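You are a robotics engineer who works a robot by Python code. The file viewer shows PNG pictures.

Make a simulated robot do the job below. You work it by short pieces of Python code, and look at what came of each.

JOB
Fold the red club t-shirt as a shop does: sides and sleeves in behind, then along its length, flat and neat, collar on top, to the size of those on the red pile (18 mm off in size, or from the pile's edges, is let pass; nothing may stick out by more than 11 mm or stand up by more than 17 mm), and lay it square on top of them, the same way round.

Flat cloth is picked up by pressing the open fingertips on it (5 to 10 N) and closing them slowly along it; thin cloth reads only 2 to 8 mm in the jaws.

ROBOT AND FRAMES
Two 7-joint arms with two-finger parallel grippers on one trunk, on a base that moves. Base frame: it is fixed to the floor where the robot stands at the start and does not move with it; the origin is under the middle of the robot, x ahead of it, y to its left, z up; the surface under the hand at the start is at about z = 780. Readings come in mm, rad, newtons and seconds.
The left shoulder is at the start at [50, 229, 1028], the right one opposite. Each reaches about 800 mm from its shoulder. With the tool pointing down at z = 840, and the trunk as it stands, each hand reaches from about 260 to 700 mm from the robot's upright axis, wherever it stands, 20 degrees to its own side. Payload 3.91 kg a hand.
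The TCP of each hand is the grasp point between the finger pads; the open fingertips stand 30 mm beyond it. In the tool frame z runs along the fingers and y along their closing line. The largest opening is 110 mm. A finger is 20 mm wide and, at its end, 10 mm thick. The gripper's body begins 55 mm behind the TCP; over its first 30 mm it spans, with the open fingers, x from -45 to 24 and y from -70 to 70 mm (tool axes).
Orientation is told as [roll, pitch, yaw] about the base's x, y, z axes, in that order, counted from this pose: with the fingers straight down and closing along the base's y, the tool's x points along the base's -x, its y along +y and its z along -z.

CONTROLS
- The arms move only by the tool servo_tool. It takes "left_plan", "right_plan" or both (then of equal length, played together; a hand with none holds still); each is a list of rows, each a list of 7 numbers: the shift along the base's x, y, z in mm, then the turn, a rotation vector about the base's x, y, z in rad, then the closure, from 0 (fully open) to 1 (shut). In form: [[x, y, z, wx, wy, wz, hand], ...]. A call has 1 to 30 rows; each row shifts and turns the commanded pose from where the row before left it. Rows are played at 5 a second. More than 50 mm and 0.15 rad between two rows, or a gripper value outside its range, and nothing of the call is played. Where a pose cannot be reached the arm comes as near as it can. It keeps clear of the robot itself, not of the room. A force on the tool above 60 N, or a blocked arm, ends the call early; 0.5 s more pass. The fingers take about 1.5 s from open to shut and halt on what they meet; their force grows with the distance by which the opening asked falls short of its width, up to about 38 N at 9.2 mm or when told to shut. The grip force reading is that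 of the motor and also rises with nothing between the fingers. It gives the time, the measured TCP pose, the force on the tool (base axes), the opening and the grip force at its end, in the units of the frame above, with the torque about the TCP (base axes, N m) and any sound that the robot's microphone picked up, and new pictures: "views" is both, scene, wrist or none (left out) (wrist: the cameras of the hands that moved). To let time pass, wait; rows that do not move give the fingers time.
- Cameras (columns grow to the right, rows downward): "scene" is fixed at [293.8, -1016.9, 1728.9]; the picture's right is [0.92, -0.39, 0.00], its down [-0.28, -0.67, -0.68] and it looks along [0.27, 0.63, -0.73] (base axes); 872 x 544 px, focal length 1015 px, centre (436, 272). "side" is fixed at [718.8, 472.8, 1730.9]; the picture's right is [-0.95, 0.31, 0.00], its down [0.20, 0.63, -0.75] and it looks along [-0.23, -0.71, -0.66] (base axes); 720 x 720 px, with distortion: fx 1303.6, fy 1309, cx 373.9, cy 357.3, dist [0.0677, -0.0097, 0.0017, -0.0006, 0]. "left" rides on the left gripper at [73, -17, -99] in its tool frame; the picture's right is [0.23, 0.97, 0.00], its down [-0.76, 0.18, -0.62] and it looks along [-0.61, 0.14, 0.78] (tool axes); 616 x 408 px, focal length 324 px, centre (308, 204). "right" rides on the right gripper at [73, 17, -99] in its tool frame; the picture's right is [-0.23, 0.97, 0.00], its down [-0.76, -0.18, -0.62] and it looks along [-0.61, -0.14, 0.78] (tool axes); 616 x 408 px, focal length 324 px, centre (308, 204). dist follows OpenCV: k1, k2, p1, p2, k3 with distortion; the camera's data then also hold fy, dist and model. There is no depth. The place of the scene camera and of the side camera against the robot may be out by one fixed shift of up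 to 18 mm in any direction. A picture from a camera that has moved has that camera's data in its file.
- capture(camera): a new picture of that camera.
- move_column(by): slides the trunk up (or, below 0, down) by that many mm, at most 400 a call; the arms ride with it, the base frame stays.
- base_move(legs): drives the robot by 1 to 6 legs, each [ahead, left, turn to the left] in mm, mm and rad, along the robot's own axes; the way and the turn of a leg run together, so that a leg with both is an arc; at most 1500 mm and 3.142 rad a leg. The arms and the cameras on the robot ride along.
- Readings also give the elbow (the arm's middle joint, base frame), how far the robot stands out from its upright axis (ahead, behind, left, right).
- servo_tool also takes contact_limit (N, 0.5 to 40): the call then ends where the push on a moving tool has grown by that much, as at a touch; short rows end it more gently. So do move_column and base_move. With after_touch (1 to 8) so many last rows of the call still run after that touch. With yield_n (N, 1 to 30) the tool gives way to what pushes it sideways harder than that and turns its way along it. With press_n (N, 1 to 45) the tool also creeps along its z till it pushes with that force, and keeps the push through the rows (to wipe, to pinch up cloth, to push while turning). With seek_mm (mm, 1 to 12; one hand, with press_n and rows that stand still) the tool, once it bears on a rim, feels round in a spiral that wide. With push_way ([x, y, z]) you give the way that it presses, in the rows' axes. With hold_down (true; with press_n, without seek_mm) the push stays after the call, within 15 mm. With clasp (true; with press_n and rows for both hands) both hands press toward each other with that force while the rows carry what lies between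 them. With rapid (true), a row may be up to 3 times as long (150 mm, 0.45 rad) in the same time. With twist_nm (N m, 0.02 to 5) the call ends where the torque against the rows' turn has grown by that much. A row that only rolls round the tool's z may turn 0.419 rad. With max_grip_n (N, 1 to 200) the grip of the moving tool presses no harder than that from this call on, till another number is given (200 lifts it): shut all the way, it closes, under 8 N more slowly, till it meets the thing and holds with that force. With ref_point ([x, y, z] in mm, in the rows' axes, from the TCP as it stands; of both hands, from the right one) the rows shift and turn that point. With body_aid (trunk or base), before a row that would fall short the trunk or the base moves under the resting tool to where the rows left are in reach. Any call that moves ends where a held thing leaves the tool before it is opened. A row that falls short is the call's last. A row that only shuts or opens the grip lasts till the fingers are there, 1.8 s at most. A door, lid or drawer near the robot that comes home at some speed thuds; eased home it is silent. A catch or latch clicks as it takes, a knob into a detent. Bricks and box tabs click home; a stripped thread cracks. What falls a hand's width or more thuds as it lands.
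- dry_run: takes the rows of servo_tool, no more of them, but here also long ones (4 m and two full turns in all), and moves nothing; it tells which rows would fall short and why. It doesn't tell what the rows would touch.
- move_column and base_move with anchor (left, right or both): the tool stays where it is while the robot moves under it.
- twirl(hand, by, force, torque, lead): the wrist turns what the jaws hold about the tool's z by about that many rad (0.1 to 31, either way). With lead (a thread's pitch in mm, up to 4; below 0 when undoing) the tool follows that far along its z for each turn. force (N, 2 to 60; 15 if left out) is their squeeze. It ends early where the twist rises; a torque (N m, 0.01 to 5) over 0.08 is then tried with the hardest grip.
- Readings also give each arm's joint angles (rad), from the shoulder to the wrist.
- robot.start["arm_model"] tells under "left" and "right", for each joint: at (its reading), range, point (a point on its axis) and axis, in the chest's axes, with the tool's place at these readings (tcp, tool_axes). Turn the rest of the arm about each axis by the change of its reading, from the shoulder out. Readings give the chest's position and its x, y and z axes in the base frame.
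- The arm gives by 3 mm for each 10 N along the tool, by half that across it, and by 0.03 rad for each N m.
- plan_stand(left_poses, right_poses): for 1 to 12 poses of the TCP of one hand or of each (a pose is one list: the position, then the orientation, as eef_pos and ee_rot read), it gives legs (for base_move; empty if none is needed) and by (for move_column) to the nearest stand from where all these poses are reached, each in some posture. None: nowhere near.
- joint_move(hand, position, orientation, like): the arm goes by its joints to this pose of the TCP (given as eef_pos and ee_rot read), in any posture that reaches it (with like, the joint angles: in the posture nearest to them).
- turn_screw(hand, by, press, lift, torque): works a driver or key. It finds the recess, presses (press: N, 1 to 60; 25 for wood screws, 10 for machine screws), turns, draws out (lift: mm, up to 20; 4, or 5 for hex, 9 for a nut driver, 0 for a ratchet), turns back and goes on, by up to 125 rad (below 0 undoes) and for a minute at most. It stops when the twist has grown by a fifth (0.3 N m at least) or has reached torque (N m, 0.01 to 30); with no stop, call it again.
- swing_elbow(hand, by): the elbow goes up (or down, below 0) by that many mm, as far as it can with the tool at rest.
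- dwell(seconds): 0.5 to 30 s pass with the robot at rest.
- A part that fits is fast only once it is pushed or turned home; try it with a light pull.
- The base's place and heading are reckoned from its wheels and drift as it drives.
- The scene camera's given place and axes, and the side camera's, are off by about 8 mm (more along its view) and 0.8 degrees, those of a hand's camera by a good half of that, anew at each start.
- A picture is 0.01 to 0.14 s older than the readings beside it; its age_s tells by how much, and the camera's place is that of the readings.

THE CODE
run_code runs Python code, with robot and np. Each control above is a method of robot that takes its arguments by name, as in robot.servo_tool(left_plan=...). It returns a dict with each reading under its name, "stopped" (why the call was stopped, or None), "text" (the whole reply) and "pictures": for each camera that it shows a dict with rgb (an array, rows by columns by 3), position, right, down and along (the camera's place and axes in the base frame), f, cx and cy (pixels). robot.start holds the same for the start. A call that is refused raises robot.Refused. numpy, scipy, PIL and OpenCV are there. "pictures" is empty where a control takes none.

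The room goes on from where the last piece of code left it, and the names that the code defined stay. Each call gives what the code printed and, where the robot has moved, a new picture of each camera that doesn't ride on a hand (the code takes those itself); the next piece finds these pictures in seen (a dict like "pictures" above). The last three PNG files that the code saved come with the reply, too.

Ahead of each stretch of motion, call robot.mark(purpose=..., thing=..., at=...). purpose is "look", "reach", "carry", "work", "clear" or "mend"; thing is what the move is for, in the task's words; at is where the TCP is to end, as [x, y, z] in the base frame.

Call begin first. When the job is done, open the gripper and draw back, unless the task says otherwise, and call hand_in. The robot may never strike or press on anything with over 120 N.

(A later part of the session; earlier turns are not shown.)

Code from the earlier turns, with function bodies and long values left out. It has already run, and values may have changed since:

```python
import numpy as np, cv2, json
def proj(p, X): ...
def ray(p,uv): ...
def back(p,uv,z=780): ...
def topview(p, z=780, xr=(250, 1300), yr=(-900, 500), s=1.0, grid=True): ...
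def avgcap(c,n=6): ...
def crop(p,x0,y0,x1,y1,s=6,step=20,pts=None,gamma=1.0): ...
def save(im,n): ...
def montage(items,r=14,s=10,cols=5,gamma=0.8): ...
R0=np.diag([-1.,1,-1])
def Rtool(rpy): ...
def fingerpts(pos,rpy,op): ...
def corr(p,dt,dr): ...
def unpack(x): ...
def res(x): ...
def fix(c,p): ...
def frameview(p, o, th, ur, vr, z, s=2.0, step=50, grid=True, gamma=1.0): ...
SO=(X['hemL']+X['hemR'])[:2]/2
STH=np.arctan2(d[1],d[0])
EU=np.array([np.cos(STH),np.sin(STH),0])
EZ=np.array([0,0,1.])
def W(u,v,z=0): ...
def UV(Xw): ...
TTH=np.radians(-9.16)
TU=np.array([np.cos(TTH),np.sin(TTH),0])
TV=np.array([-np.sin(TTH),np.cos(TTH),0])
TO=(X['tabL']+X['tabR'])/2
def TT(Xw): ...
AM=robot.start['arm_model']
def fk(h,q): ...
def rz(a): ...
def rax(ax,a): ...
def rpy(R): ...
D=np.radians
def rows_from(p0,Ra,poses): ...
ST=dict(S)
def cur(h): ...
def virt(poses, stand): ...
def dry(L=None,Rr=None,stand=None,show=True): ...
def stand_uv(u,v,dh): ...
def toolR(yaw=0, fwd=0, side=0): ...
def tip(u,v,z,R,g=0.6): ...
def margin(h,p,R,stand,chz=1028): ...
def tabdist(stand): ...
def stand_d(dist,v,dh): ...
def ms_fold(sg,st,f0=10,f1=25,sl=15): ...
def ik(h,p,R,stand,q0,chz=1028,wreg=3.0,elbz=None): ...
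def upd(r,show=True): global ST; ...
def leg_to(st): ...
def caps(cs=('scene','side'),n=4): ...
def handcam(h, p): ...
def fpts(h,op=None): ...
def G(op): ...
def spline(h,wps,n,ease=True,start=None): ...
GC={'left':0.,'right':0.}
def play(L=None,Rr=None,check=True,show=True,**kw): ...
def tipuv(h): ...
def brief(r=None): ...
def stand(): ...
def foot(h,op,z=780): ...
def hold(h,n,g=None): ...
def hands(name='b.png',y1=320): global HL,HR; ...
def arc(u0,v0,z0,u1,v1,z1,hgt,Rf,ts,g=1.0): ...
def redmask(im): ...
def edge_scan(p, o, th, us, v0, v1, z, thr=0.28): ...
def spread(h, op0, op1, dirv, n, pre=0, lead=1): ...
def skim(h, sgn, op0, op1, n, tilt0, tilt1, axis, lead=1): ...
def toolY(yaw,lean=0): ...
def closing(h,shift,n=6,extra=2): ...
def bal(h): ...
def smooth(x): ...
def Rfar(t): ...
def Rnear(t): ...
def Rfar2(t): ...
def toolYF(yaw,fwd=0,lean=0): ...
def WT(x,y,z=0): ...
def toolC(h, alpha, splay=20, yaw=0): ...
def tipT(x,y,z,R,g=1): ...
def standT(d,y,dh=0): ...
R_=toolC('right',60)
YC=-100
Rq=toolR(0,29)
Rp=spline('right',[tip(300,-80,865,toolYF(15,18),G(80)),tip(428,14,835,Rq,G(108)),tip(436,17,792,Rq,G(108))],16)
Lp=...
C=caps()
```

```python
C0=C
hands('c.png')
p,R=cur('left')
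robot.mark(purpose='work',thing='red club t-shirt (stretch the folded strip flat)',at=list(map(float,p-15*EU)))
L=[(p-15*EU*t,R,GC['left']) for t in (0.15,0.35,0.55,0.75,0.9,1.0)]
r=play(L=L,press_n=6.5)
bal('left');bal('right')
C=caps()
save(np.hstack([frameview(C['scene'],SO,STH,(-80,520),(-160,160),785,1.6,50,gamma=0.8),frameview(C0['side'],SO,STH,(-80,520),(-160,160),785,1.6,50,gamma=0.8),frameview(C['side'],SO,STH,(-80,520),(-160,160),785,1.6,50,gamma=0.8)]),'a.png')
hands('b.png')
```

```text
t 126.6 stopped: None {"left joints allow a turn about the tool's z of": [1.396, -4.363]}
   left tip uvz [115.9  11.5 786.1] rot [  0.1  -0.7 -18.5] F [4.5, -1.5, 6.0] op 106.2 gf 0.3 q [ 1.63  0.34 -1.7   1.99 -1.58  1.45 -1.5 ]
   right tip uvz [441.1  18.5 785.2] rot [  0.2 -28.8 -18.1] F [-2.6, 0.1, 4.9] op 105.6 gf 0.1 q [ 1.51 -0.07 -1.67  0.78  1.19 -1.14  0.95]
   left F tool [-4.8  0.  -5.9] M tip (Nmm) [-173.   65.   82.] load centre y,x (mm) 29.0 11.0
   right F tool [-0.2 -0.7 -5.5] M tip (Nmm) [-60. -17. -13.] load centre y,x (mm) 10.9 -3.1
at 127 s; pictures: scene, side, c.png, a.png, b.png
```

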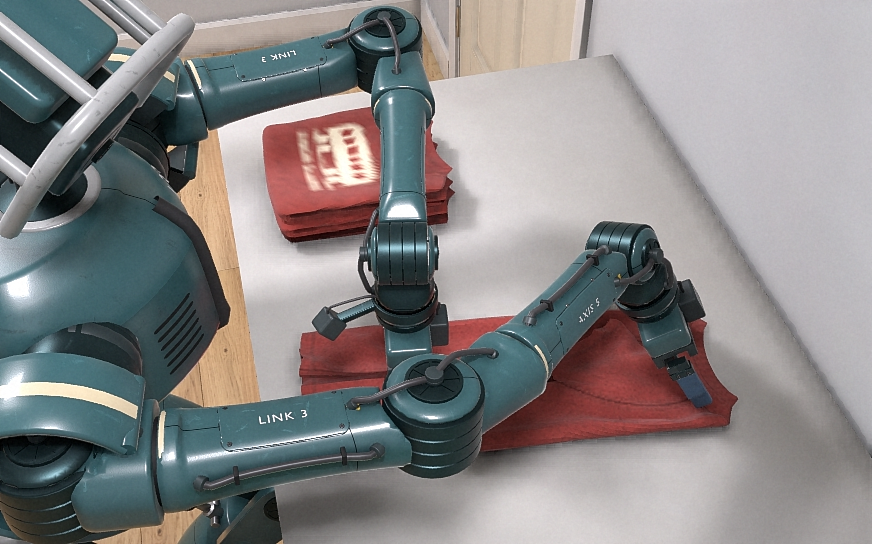

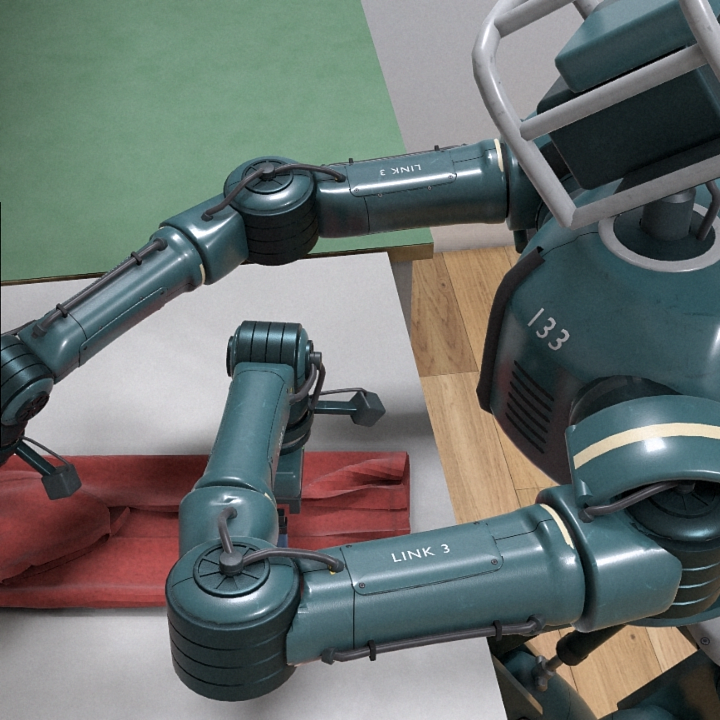

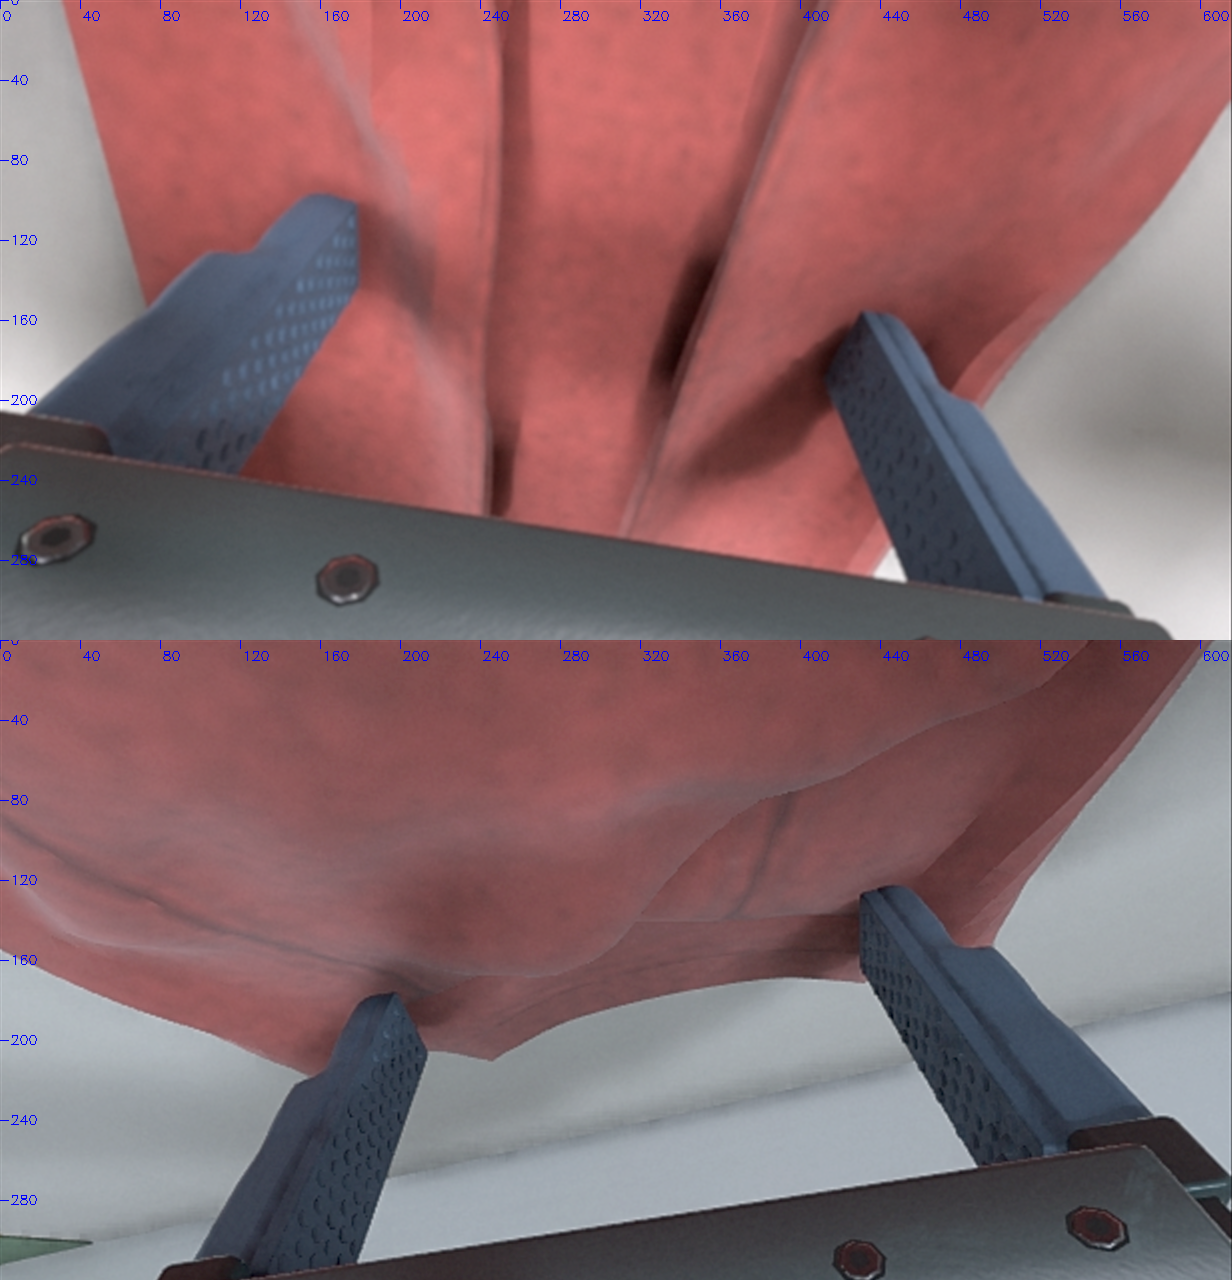

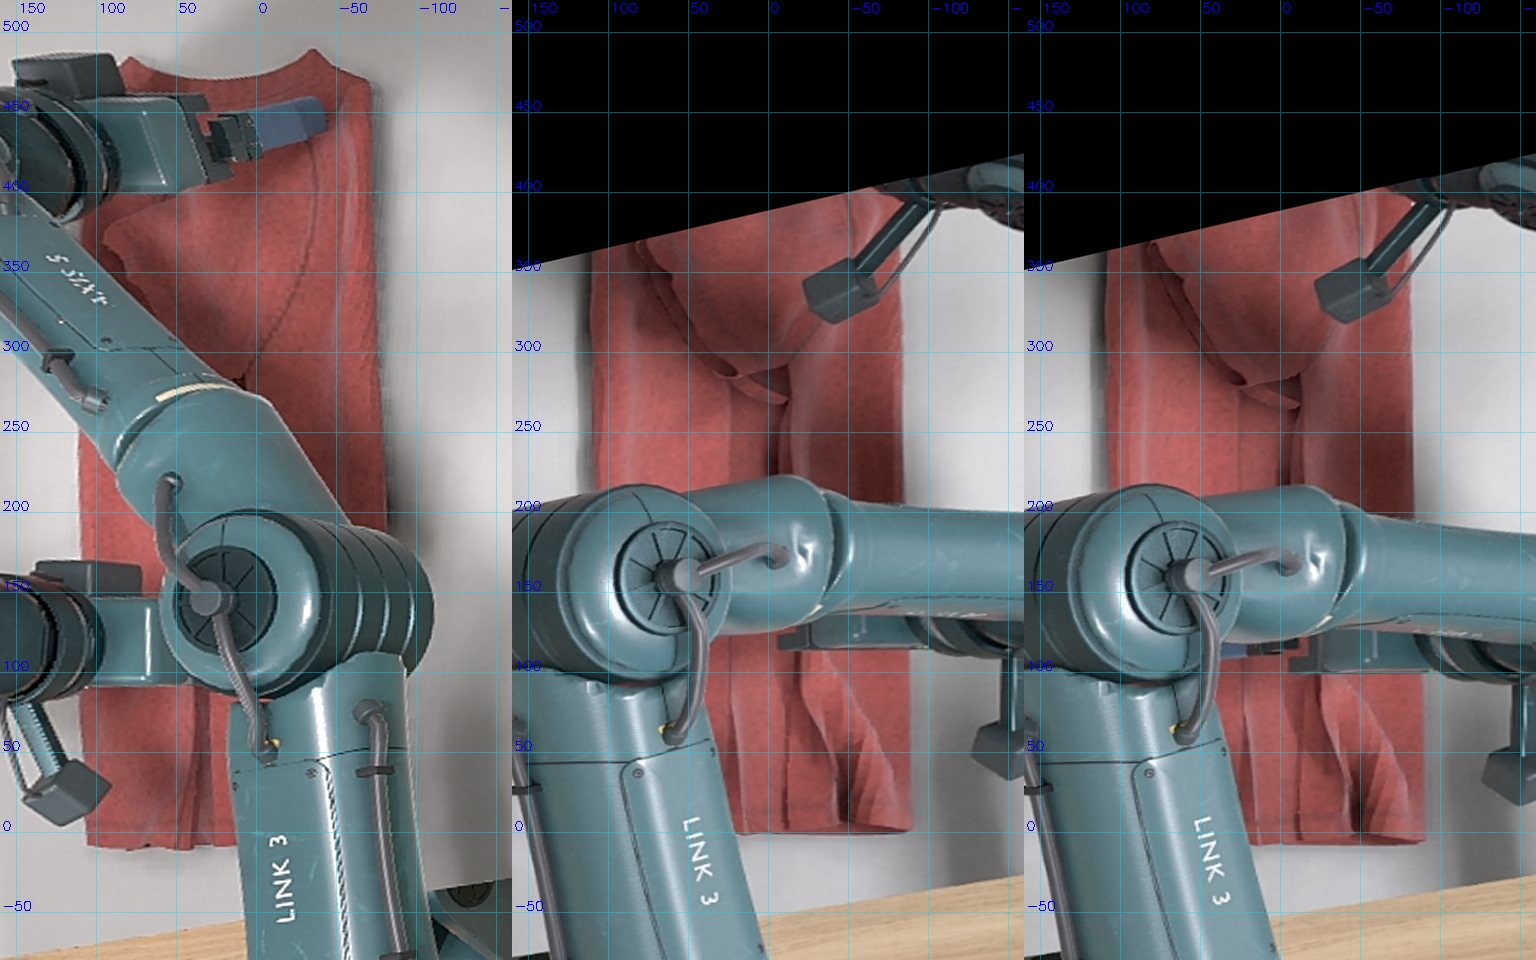

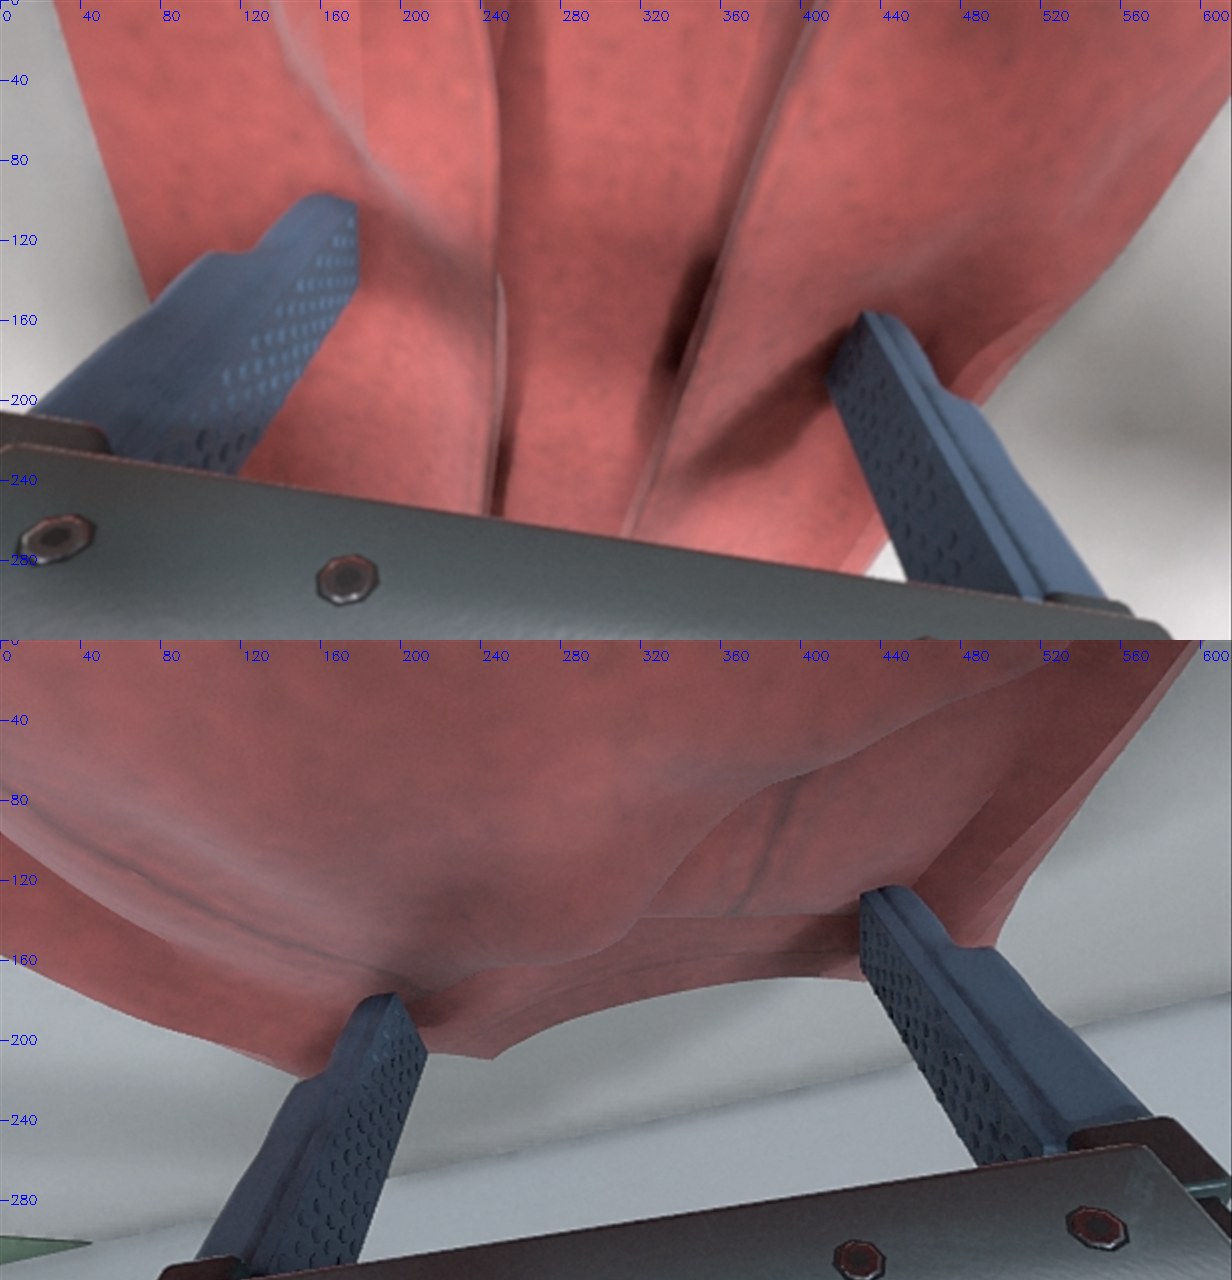

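```python
hem=W(-8,9); dth=D(8.5)
print('hem TT',TT(hem).round(1),'robot TT',TT([*stand()[:2],0]).round(1))
tgt=WT(-30,-92)
def rigid(h,ts,c0,c1,dth):
    p,R=cur(h); out=[]
    for t in ts:
        Q=rz(dth*t); out.append((c0+(c1-c0)*t+Q@(p-c0),Q@R,GC[h]))
    return out
def ease(n): t=np.arange(1,n+1)/n; return 0.4*t+0.6*(3*t**2-2*t**3)
L=rigid('left',ease(12),hem,tgt,dth); Rr=rigid('right',ease(12),hem,tgt,dth)
for h,ps in(('left',L),('right',Rr)):
    p,R=cur(h); print(h,TT(p+30*R[:,2]).round(1),'->',TT(ps[-1][0]+30*ps[-1][1][:,2]).round(1))
dry(L,Rr)
print({k:ST[k] for k in ST if 'stand' in k or 'out' in k})
```

```text
hem TT [ 46.3 -60.3   0. ] robot TT [-178.6  -34.9    0. ]
left [169.1 -77.4 786.1] -> [ 93.9 -90.7 786.1]
right [ 491.3 -121.7  785.2] -> [419.1 -86.9 785.2]
every row is in reach
{'stands out': [690.0, 300.0, 370.0, 300.0], "left joints allow a turn about the tool's z of": [1.396, -4.363], "right joints allow a turn about the tool's z of": [2.094, -3.84]}
at 127 s; pictures: scene, side
```

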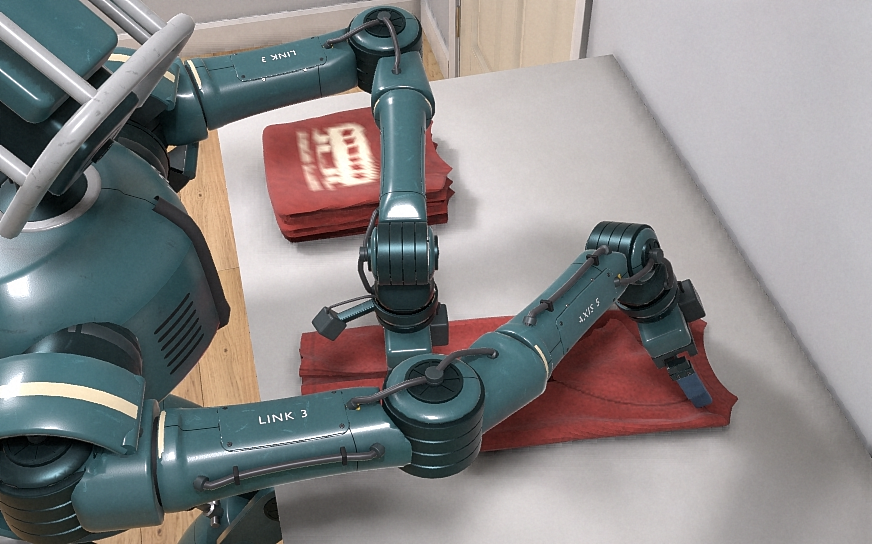

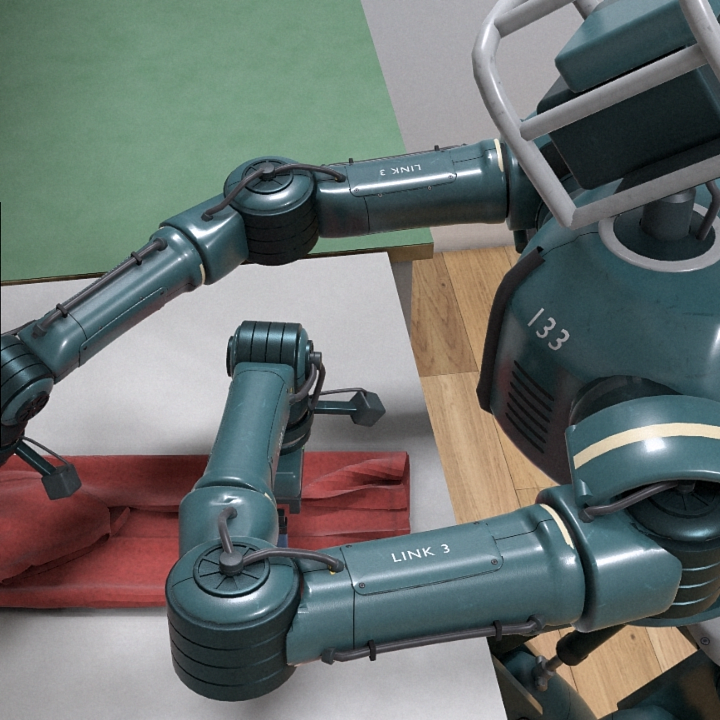

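```python
robot.mark(purpose='work',thing='red club t-shirt (slide the strip so its hem overhangs the table edge)',at=list(map(float,L[-1][0])))
r=play(L=L,Rr=Rr,press_n=6.0)
bal('left');bal('right')
C=caps()
save(np.hstack([frameview(C['scene'],TO,TTH,(-80,520),(-260,80),785,1.6,50,gamma=0.8),frameview(C['side'],TO,TTH,(-80,520),(-260,80),785,1.6,50,gamma=0.8)]),'a.png')
hands('b.png')
```

```text
t 129.6 stopped: None {"left joints allow a turn about the tool's z of": [1.92, -4.014], "right joints allow a turn about the tool's z of": [2.443, -4.189]}
   left tip uvz [ 43.5 -13.1 785.6] rot [ -0.1  -0.9 -10.2] F [4.4, -1.0, 6.3] op 106.2 gf 0.0 q [ 1.62  0.22 -1.7   2.14 -1.6   1.46 -1.08]
   right tip uvz [371.6  40.2 786.5] rot [  0.4 -30.1 -10.2] F [3.4, -2.3, 17.0] op 105.6 gf 0.0 q [ 1.52  0.09 -1.68  1.25  1.09 -1.19  1.14]
   left F tool [-4.6 -0.2 -6.2] M tip (Nmm) [-185.   39.  113.] load centre y,x (mm) 29.7 6.2
   right F tool [-11.8  -1.6 -12.8] M tip (Nmm) [-72.  67.  58.] load centre y,x (mm) 5.6 5.2
at 130 s; pictures: scene, side, a.png, b.png
```

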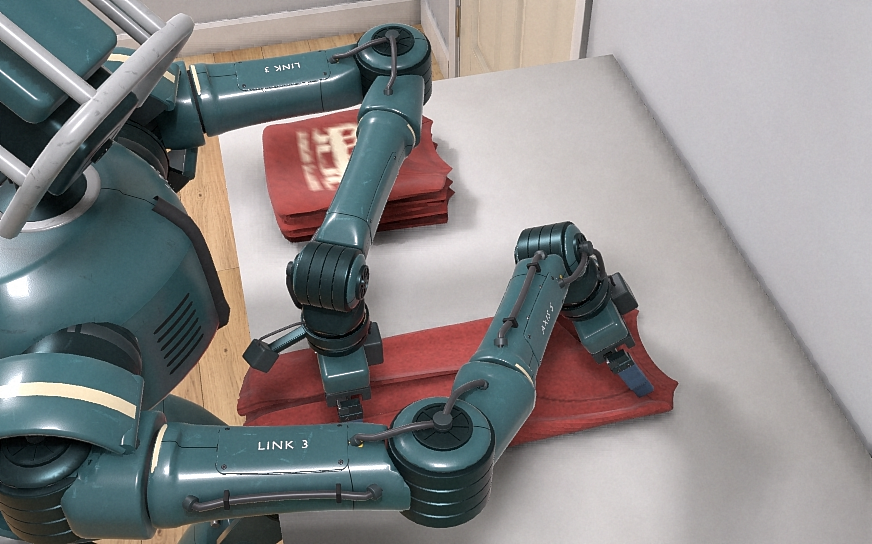

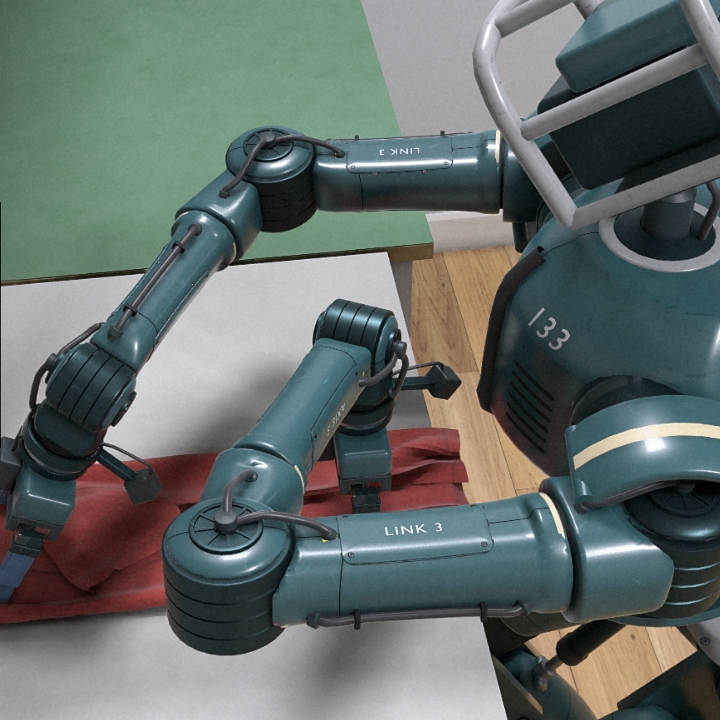

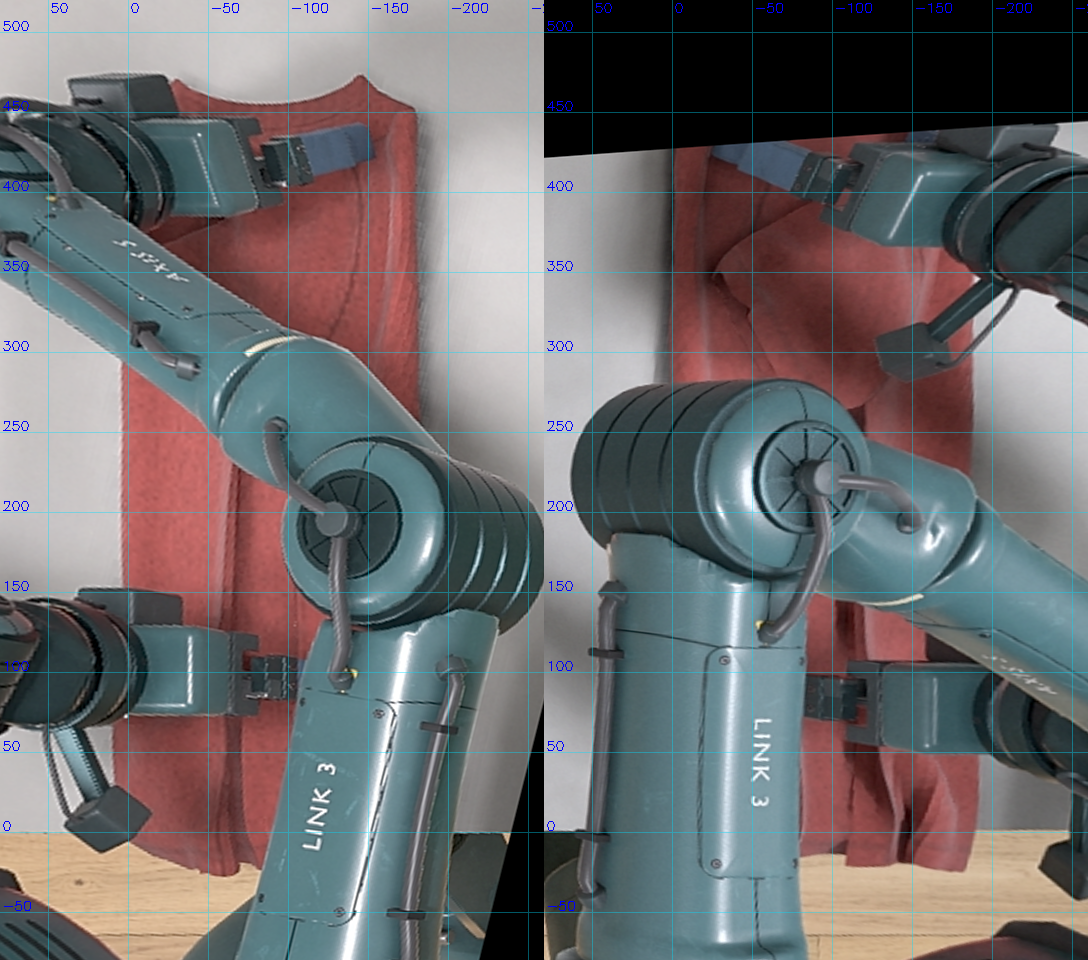

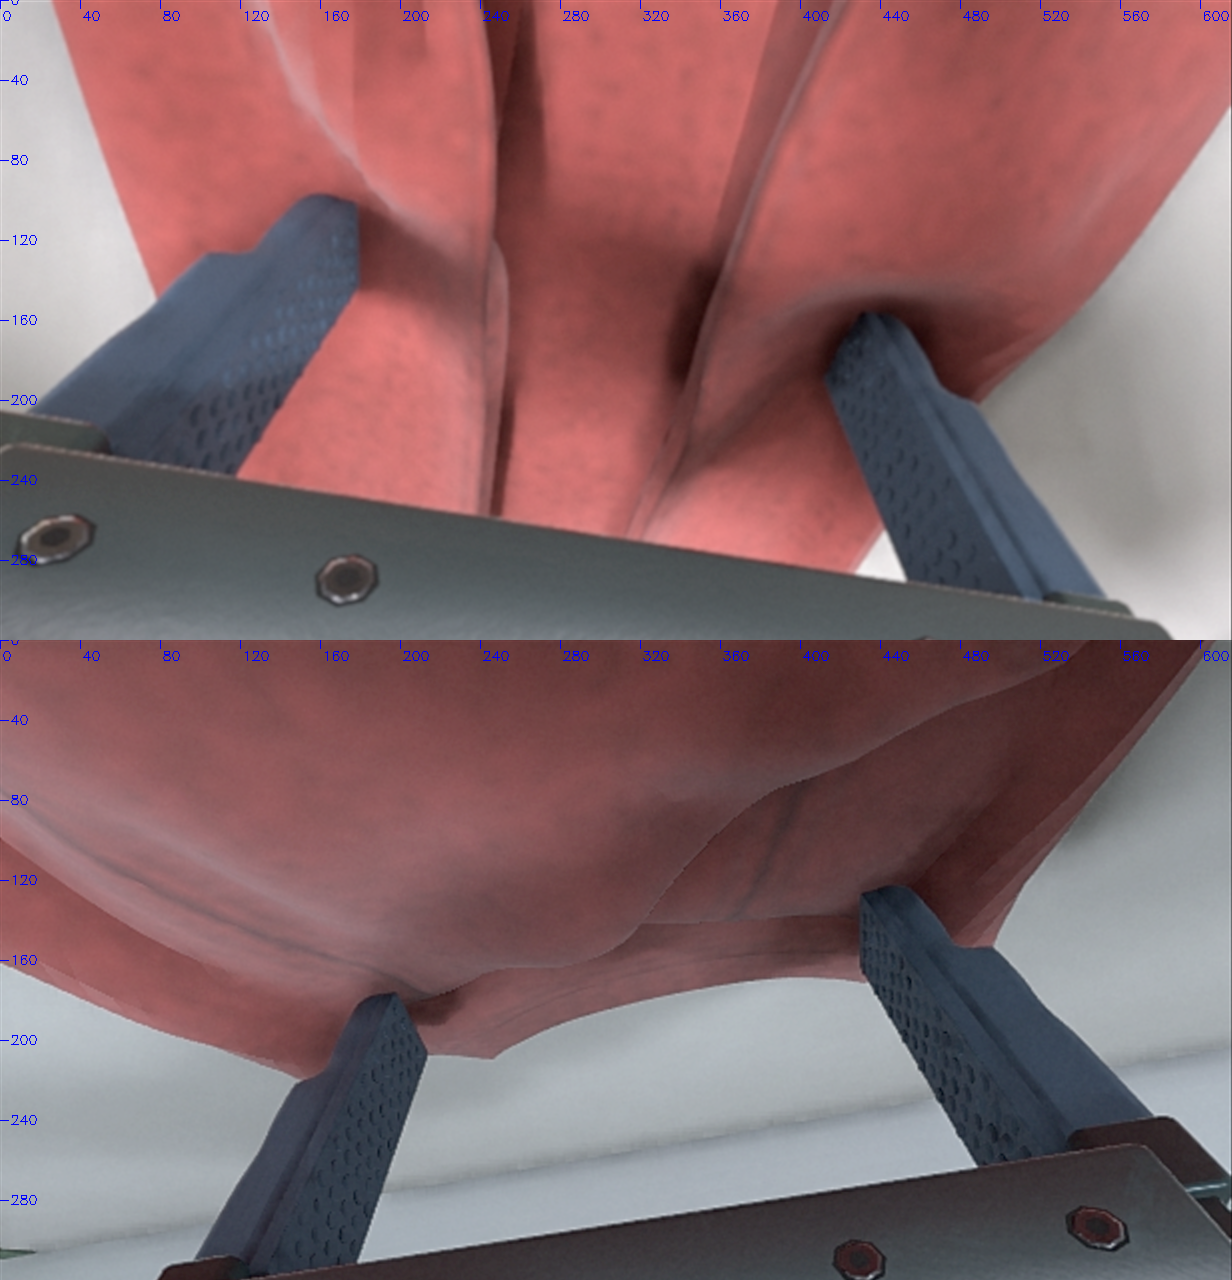

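```python
print(np.array(AM['left']['range']).round(2).tolist()); print(np.array(AM['right']['range']).round(2).tolist())
yc=-92
def seq(h,d1,d2,al=65,sp=20,endal=-40):
    sg=1 if h=='left' else -1; y=yc+sg*68
    s1=standT(d1,yc); s2=standT(d2,yc)
    return [('pre',tipT(-50,y,790,toolC(h,al,sp)),s1),('clamp',tipT(-5,y,780,toolC(h,al,sp)),s1),
      ('lift1',tipT(10,y,880,toolC(h,45,sp)),s1),('lift2',tipT(60,y,980,toolC(h,20,sp)),s1),
      ('drv',tipT(60+d1-d2,y,980,toolC(h,20,sp)),s2),('lay1',tipT(330,y,930,toolC(h,-10,sp)),s2),('lay2',tipT(430,y,810,toolC(h,endal,sp)),s2)]
qR=np.array(ST['right_joint angles']); qL=np.array(ST['left_joint angles'])
for h,q0,nm in(('left',qL,'left same branch'),('left',qR,'left flipped'),('right',qR,'right')):
    print(nm); q=q0.copy()
    for name,(p,R,g),s in seq(h,470,220):
        q,e,elb=ik(h,p,R,s,q,wreg=1.0)
        print('  ',name,q.round(2),'err',round(e,1),'elb',elb.round(),'margin',round(margin(h,p,R,s)))
save(crop(C['scene'],200,310,360,440,6,20,gamma=0.7),'a.png'); save(crop(C['side'],380,400,520,520,6,20,gamma=0.7),'b.png')
```

```text
[[-1.15, 2.97], [-0.4, 2.57], [-2.57, 2.57], [0.03, 2.51], [-2.86, 2.86], [-2.01, 2.01], [-3.0, 3.0]]
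[[-1.15, 2.97], [-0.4, 2.57], [-2.57, 2.57], [0.03, 2.51], [-2.86, 2.86], [-2.01, 2.01], [-3.0, 3.0]]
left same branch
   pre [ 2.08 -0.07 -2.57  2.43 -2.86  1.48 -1.88] err 47.2 elb [328. 198. 136.] margin 12
   clamp [ 2.06  0.02 -2.57  2.28 -2.86  1.3  -1.99] err 57.0 elb [331. 223. 132.] margin 52
   lift1 [ 2.46  0.37 -2.57  2.26 -2.58  0.53 -2.32] err 0.0 elb [248. 330. 217.] margin 56
   lift2 [ 2.61  0.29 -2.57  2.04 -1.57  0.28 -3.  ] err 105.6 elb [216. 307. 251.] margin 157
   drv [ 2.61  0.29 -2.57  2.04 -1.57  0.28 -3.  ] err 105.6 elb [216. 307. 251.] margin 157
   lay1 [ 1.35  0.34 -0.83  1.67 -1.57  1.94 -3.  ] err 170.6 elb [343. 318. -53.] margin 47
   lay2 [ 1.16  0.21 -0.69  1.19 -1.52  2.01 -3.  ] err 261.8 elb [ 336.  281. -109.] margin -140
left flipped
   pre [ 1.81  0.4  -2.52  2.42 -0.15 -1.43  0.87] err 0.0 elb [335. 340.  52.] margin 12
   clamp [ 1.83  0.42 -2.52  2.28 -0.15 -1.27  0.89] err 0.0 elb [333. 344.  57.] margin 52
   lift1 [ 2.46  0.37 -2.57  2.26  0.56 -0.53  0.82] err 0.0 elb [248. 331. 217.] margin 56
   lift2 [ 2.13  0.59 -1.86  1.65  1.93 -1.09 -0.61] err 0.0 elb [281. 385. 137.] margin 157
   drv [ 2.13  0.59 -1.86  1.65  1.93 -1.09 -0.61] err 0.0 elb [281. 385. 137.] margin 157
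   lay1 [ 1.87  0.33 -1.78  1.01  2.25 -1.54 -0.88] err 0.0 elb [338. 312.  83.] margin 47
   lay2 [ 1.53 -0.04 -1.88  0.13  2.38 -1.88 -1.16] err 111.8 elb [358. 196. -19.] margin -140
right
   pre [ 1.81  0.4  -2.52  2.42 -0.15 -1.43  0.87] err 0.0 elb [ 335. -340.   52.] margin 12
   clamp [ 1.82  0.42 -2.52  2.28 -0.15 -1.27  0.89] err 0.0 elb [ 333. -343.   57.] margin 52
   lift1 [ 2.46  0.37 -2.57  2.26  0.56 -0.54  0.82] err 0.0 elb [ 248. -330.  217.] margin 56
   lift2 [ 2.13  0.59 -1.86  1.65  1.93 -1.09 -0.61] err 0.0 elb [ 281. -385.  137.] margin 157
   drv [ 2.13  0.59 -1.86  1.65  1.93 -1.09 -0.61] err 0.0 elb [ 281. -385.  137.] margin 157
   lay1 [ 1.87  0.33 -1.78  1.01  2.25 -1.54 -0.88] err 0.0 elb [ 338. -311.   83.] margin 47
   lay2 [ 1.53 -0.05 -1.98  0.13  2.49 -1.87 -1.17] err 112.0 elb [ 358. -196.  -19.] margin -140
at 130 s; pictures: a.png, b.png
```

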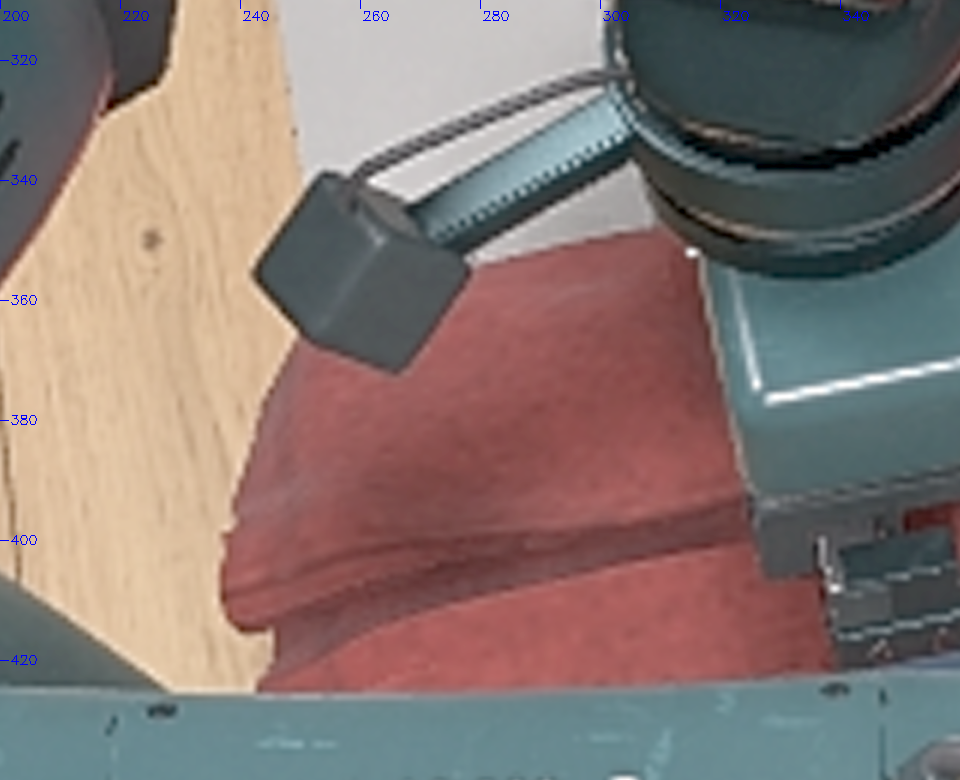

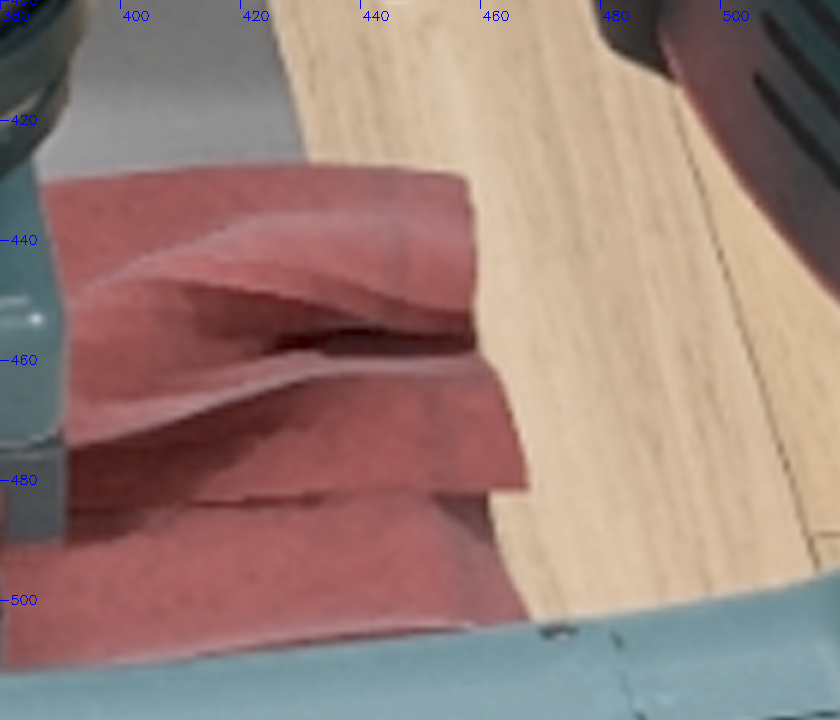

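```python
for d in (470,500,530):
  for al in (70,80,90):
    s=standT(d,yc); out=[]
    for (x,z) in((-50,770),(-5,755),(-5,785)):
        p,R,g=tipT(x,yc-68,z,toolC('right',al,20))
        q,e,elb=ik('right',p,R,s,[1.8,.4,-2.4,2.3,-.15,-1.4,.87],wreg=1.0)
        out.append((round(margin('right',p,R,s)),round(e),q.round(2).tolist()))
    print(d,al,out)
```

```text
470 70 [(26, 0, [1.67, 0.39, -2.55, 2.36, -0.3, -1.54, 0.85]), (68, 0, [1.68, 0.4, -2.54, 2.2, -0.3, -1.38, 0.88]), (53, 0, [1.77, 0.43, -2.51, 2.27, -0.24, -1.36, 0.85])]
470 80 [(17, 0, [1.55, 0.37, -2.57, 2.28, -0.49, -1.7, 0.78]), (59, 0, [1.58, 0.36, -2.57, 2.14, -0.47, -1.55, 0.86]), (59, 0, [1.67, 0.37, -2.56, 2.22, -0.41, -1.55, 0.85])]
470 90 [(14, 0, [1.43, 0.37, -2.57, 2.18, -0.69, -1.8, 0.7]), (56, 0, [1.46, 0.35, -2.57, 2.04, -0.64, -1.68, 0.8]), (56, 0, [1.55, 0.36, -2.57, 2.13, -0.59, -1.68, 0.79])]
500 70 [(51, 0, [1.71, 0.4, -2.53, 2.28, -0.28, -1.43, 0.86]), (93, 0, [1.7, 0.4, -2.52, 2.12, -0.29, -1.28, 0.9]), (76, 0, [1.79, 0.43, -2.5, 2.19, -0.23, -1.26, 0.87])]
500 80 [(45, 0, [1.6, 0.37, -2.57, 2.22, -0.46, -1.6, 0.83]), (88, 0, [1.61, 0.35, -2.57, 2.06, -0.44, -1.46, 0.91]), (88, 0, [1.7, 0.38, -2.55, 2.14, -0.4, -1.45, 0.88])]
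500 90 [(42, 0, [1.48, 0.36, -2.57, 2.12, -0.64, -1.72, 0.77]), (85, 0, [1.5, 0.34, -2.57, 1.96, -0.6, -1.6, 0.86]), (85, 0, [1.59, 0.35, -2.57, 2.05, -0.56, -1.6, 0.85])]
530 70 [(73, 0, [1.74, 0.42, -2.52, 2.2, -0.27, -1.32, 0.88]), (116, 0, [1.71, 0.4, -2.51, 2.03, -0.28, -1.18, 0.91]), (100, 0, [1.8, 0.43, -2.49, 2.09, -0.22, -1.16, 0.88])]
530 80 [(74, 0, [1.64, 0.36, -2.57, 2.14, -0.43, -1.51, 0.88]), (117, 0, [1.63, 0.35, -2.55, 1.97, -0.43, -1.37, 0.94]), (112, 0, [1.71, 0.38, -2.53, 2.05, -0.39, -1.35, 0.9])]
530 90 [(71, 0, [1.53, 0.35, -2.57, 2.05, -0.6, -1.64, 0.83]), (114, 0, [1.53, 0.32, -2.57, 1.88, -0.57, -1.52, 0.92]), (114, 0, [1.62, 0.34, -2.57, 1.97, -0.53, -1.51, 0.9])]
at 130 s; pictures: none, as the robot has not moved
```

```python
def pose6(w): return [*map(float,w[0]),*map(float,rpy(w[1]))]
s1=standT(505,yc)
lp=[pose6(tipT(-60,yc+68,770,toolC('left',85,20))),pose6(tipT(-200,yc+68,770,toolC('left',85,20)))]
rp=[pose6(tipT(-60,yc-68,770,toolC('right',85,20))),pose6(tipT(-200,yc-68,770,toolC('right',85,20)))]
r=robot.plan_stand(left_poses=lp,right_poses=rp); print(r['text'])
print('leg',leg_to(s1))
# lift-off poses, given as they will be after the drive
pl,Rl=cur('left'); pr,Rr_=cur('right')
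lw=virt([tipT(-190,yc+75,900,rz(TTH)@R0,G(100))],s1)[0]
rw=virt([tipT(-60,yc-110,890,toolC('right',45,20),G(70))],s1)[0]
L=spline('left',[(pl+[0,0,30],Rl,GC['left']),lw],18); Rr=spline('right',[(pr+[0,0,30],Rr_,GC['right']),rw],18)
print([TT(p+30*R[:,2]).round().tolist() for p,R,g in Rr]); print([TT(p+30*R[:,2]).round().tolist() for p,R,g in L])
a=np.array(rows_from(*cur('right'),Rr)); print(np.linalg.norm(a[:,:3],axis=1).max(),np.linalg.norm(a[:,3:6],axis=1).max())
dry(L,Rr)
```

```text
legs: [[-450.0, 0.0, 0.0]]
by: 0.0
leg [-321.0206672225783, -83.65943836038537, 0.16412784051731943]
[[426.0, -89.0, 807.0], [426.0, -89.0, 819.0], [426.0, -90.0, 827.0], [424.0, -91.0, 835.0], [421.0, -94.0, 843.0], [416.0, -98.0, 851.0], [409.0, -103.0, 858.0], [399.0, -110.0, 865.0], [387.0, -118.0, 871.0], [373.0, -128.0, 876.0], [358.0, -138.0, 880.0], [341.0, -150.0, 883.0], [323.0, -162.0, 886.0], [305.0, -174.0, 887.0], [287.0, -186.0, 889.0], [270.0, -198.0, 889.0], [255.0, -208.0, 890.0], [242.0, -216.0, 890.0]]
[[94.0, -90.0, 791.0], [94.0, -90.0, 798.0], [94.0, -90.0, 805.0], [94.0, -90.0, 813.0], [94.0, -90.0, 821.0], [95.0, -89.0, 829.0], [96.0, -86.0, 837.0], [99.0, -83.0, 846.0], [102.0, -78.0, 854.0], [106.0, -72.0, 862.0], [110.0, -65.0, 869.0], [115.0, -57.0, 876.0], [121.0, -49.0, 882.0], [126.0, -40.0, 887.0], [131.0, -32.0, 891.0], [136.0, -25.0, 895.0], [141.0, -18.0, 898.0], [144.0, -12.0, 900.0]]
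22.58634890091353 0.11281720739512087
every row is in reach
at 130 s; pictures: scene, side
```

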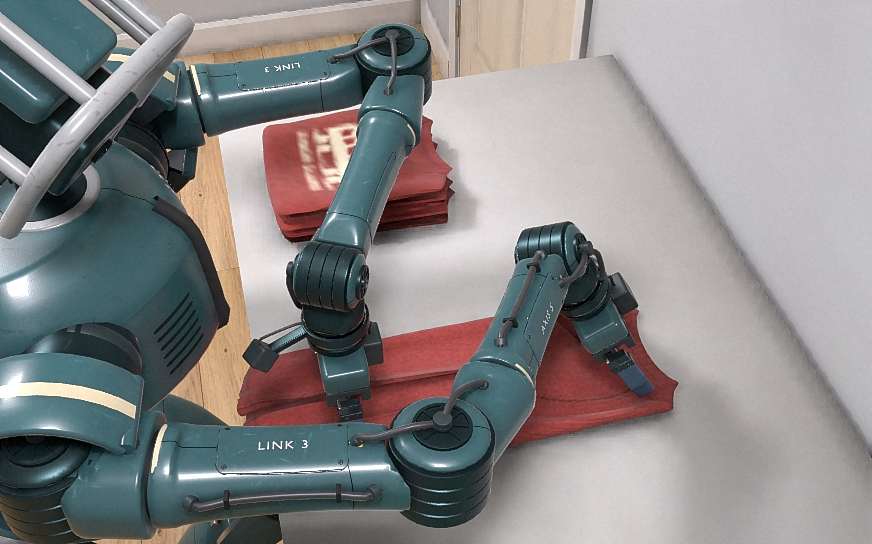

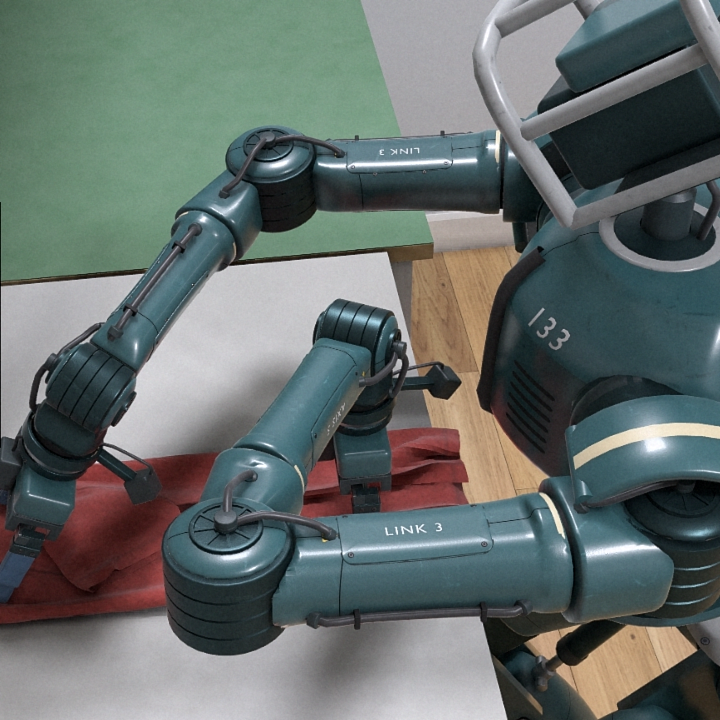

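```python
robot.mark(purpose='clear',thing='red club t-shirt',at=list(map(float,Rr[-1][0])))
L=spline('left',[(pl+[0,0,30],Rl,GC['left']),lw],15); Rr=spline('right',[(pr+[0,0,30],Rr_,GC['right']),rw],15)
r=play(L=L,Rr=Rr)
hands('c.png',408)
robot.mark(purpose='reach',thing='hem of the red club t-shirt',at=list(map(float,tipT(-60,yc-110,890,toolC('right',45,20))[0])))
r=upd(robot.base_move(legs=[leg_to(s1)]),False); brief(r); print(stand(),s1,TT([*stand()[:2],0]))
C=caps()
save(np.hstack([frameview(C['scene'],TO,TTH,(-80,520),(-260,80),785,1.6,50,gamma=0.8),frameview(C['side'],TO,TTH,(-80,520),(-260,80),785,1.6,50,gamma=0.8)]),'a.png')
hands('b.png',408)
```

```text
t 133.3 stopped: None {"left joints allow a turn about the tool's z of": [1.571, -5.411], "right joints allow a turn about the tool's z of": [4.363, -3.491]}
   left tip uvz [ 79.3  71.1 898. ] rot [ -0.3   0.5 -18.1] F [0.3, -0.1, -0.5] op 100.2 gf 0.0 q [ 1.76  0.55 -1.43  2.18 -1.29  1.67 -1.48]
   right tip uvz [ 207.3 -113.9  880.2] rot [-46.8 -12.8  85.1] F [-0.4, 0.2, 0.2] op 69.8 gf 0.0 q [ 1.93  0.94 -1.95  2.44  0.81 -1.01  0.08]
t 135.7 stopped: None {}
   left tip uvz [-250.3   13.2  897.4] rot [-0.2  0.5 -9. ] F [0.0, -0.2, -0.6] op 100.2 gf 0.1 q [ 1.76  0.55 -1.43  2.18 -1.29  1.67 -1.48]
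   right tip uvz [ -94.5 -149.1  880.3] rot [-46.8 -12.8  94.2] F [-0.4, 0.1, 0.0] op 69.8 gf 0.0 q [ 1.93  0.94 -1.95  2.44  0.81 -1.01  0.08]
(-112.3, -267.7, -0.165) (np.float64(-112.44240698682178), np.float64(-267.5070781301084), np.float64(-0.15987215948268058)) [-504.83  -92.17    0.  ]
at 136 s; pictures: scene, side, c.png, a.png, b.png
```

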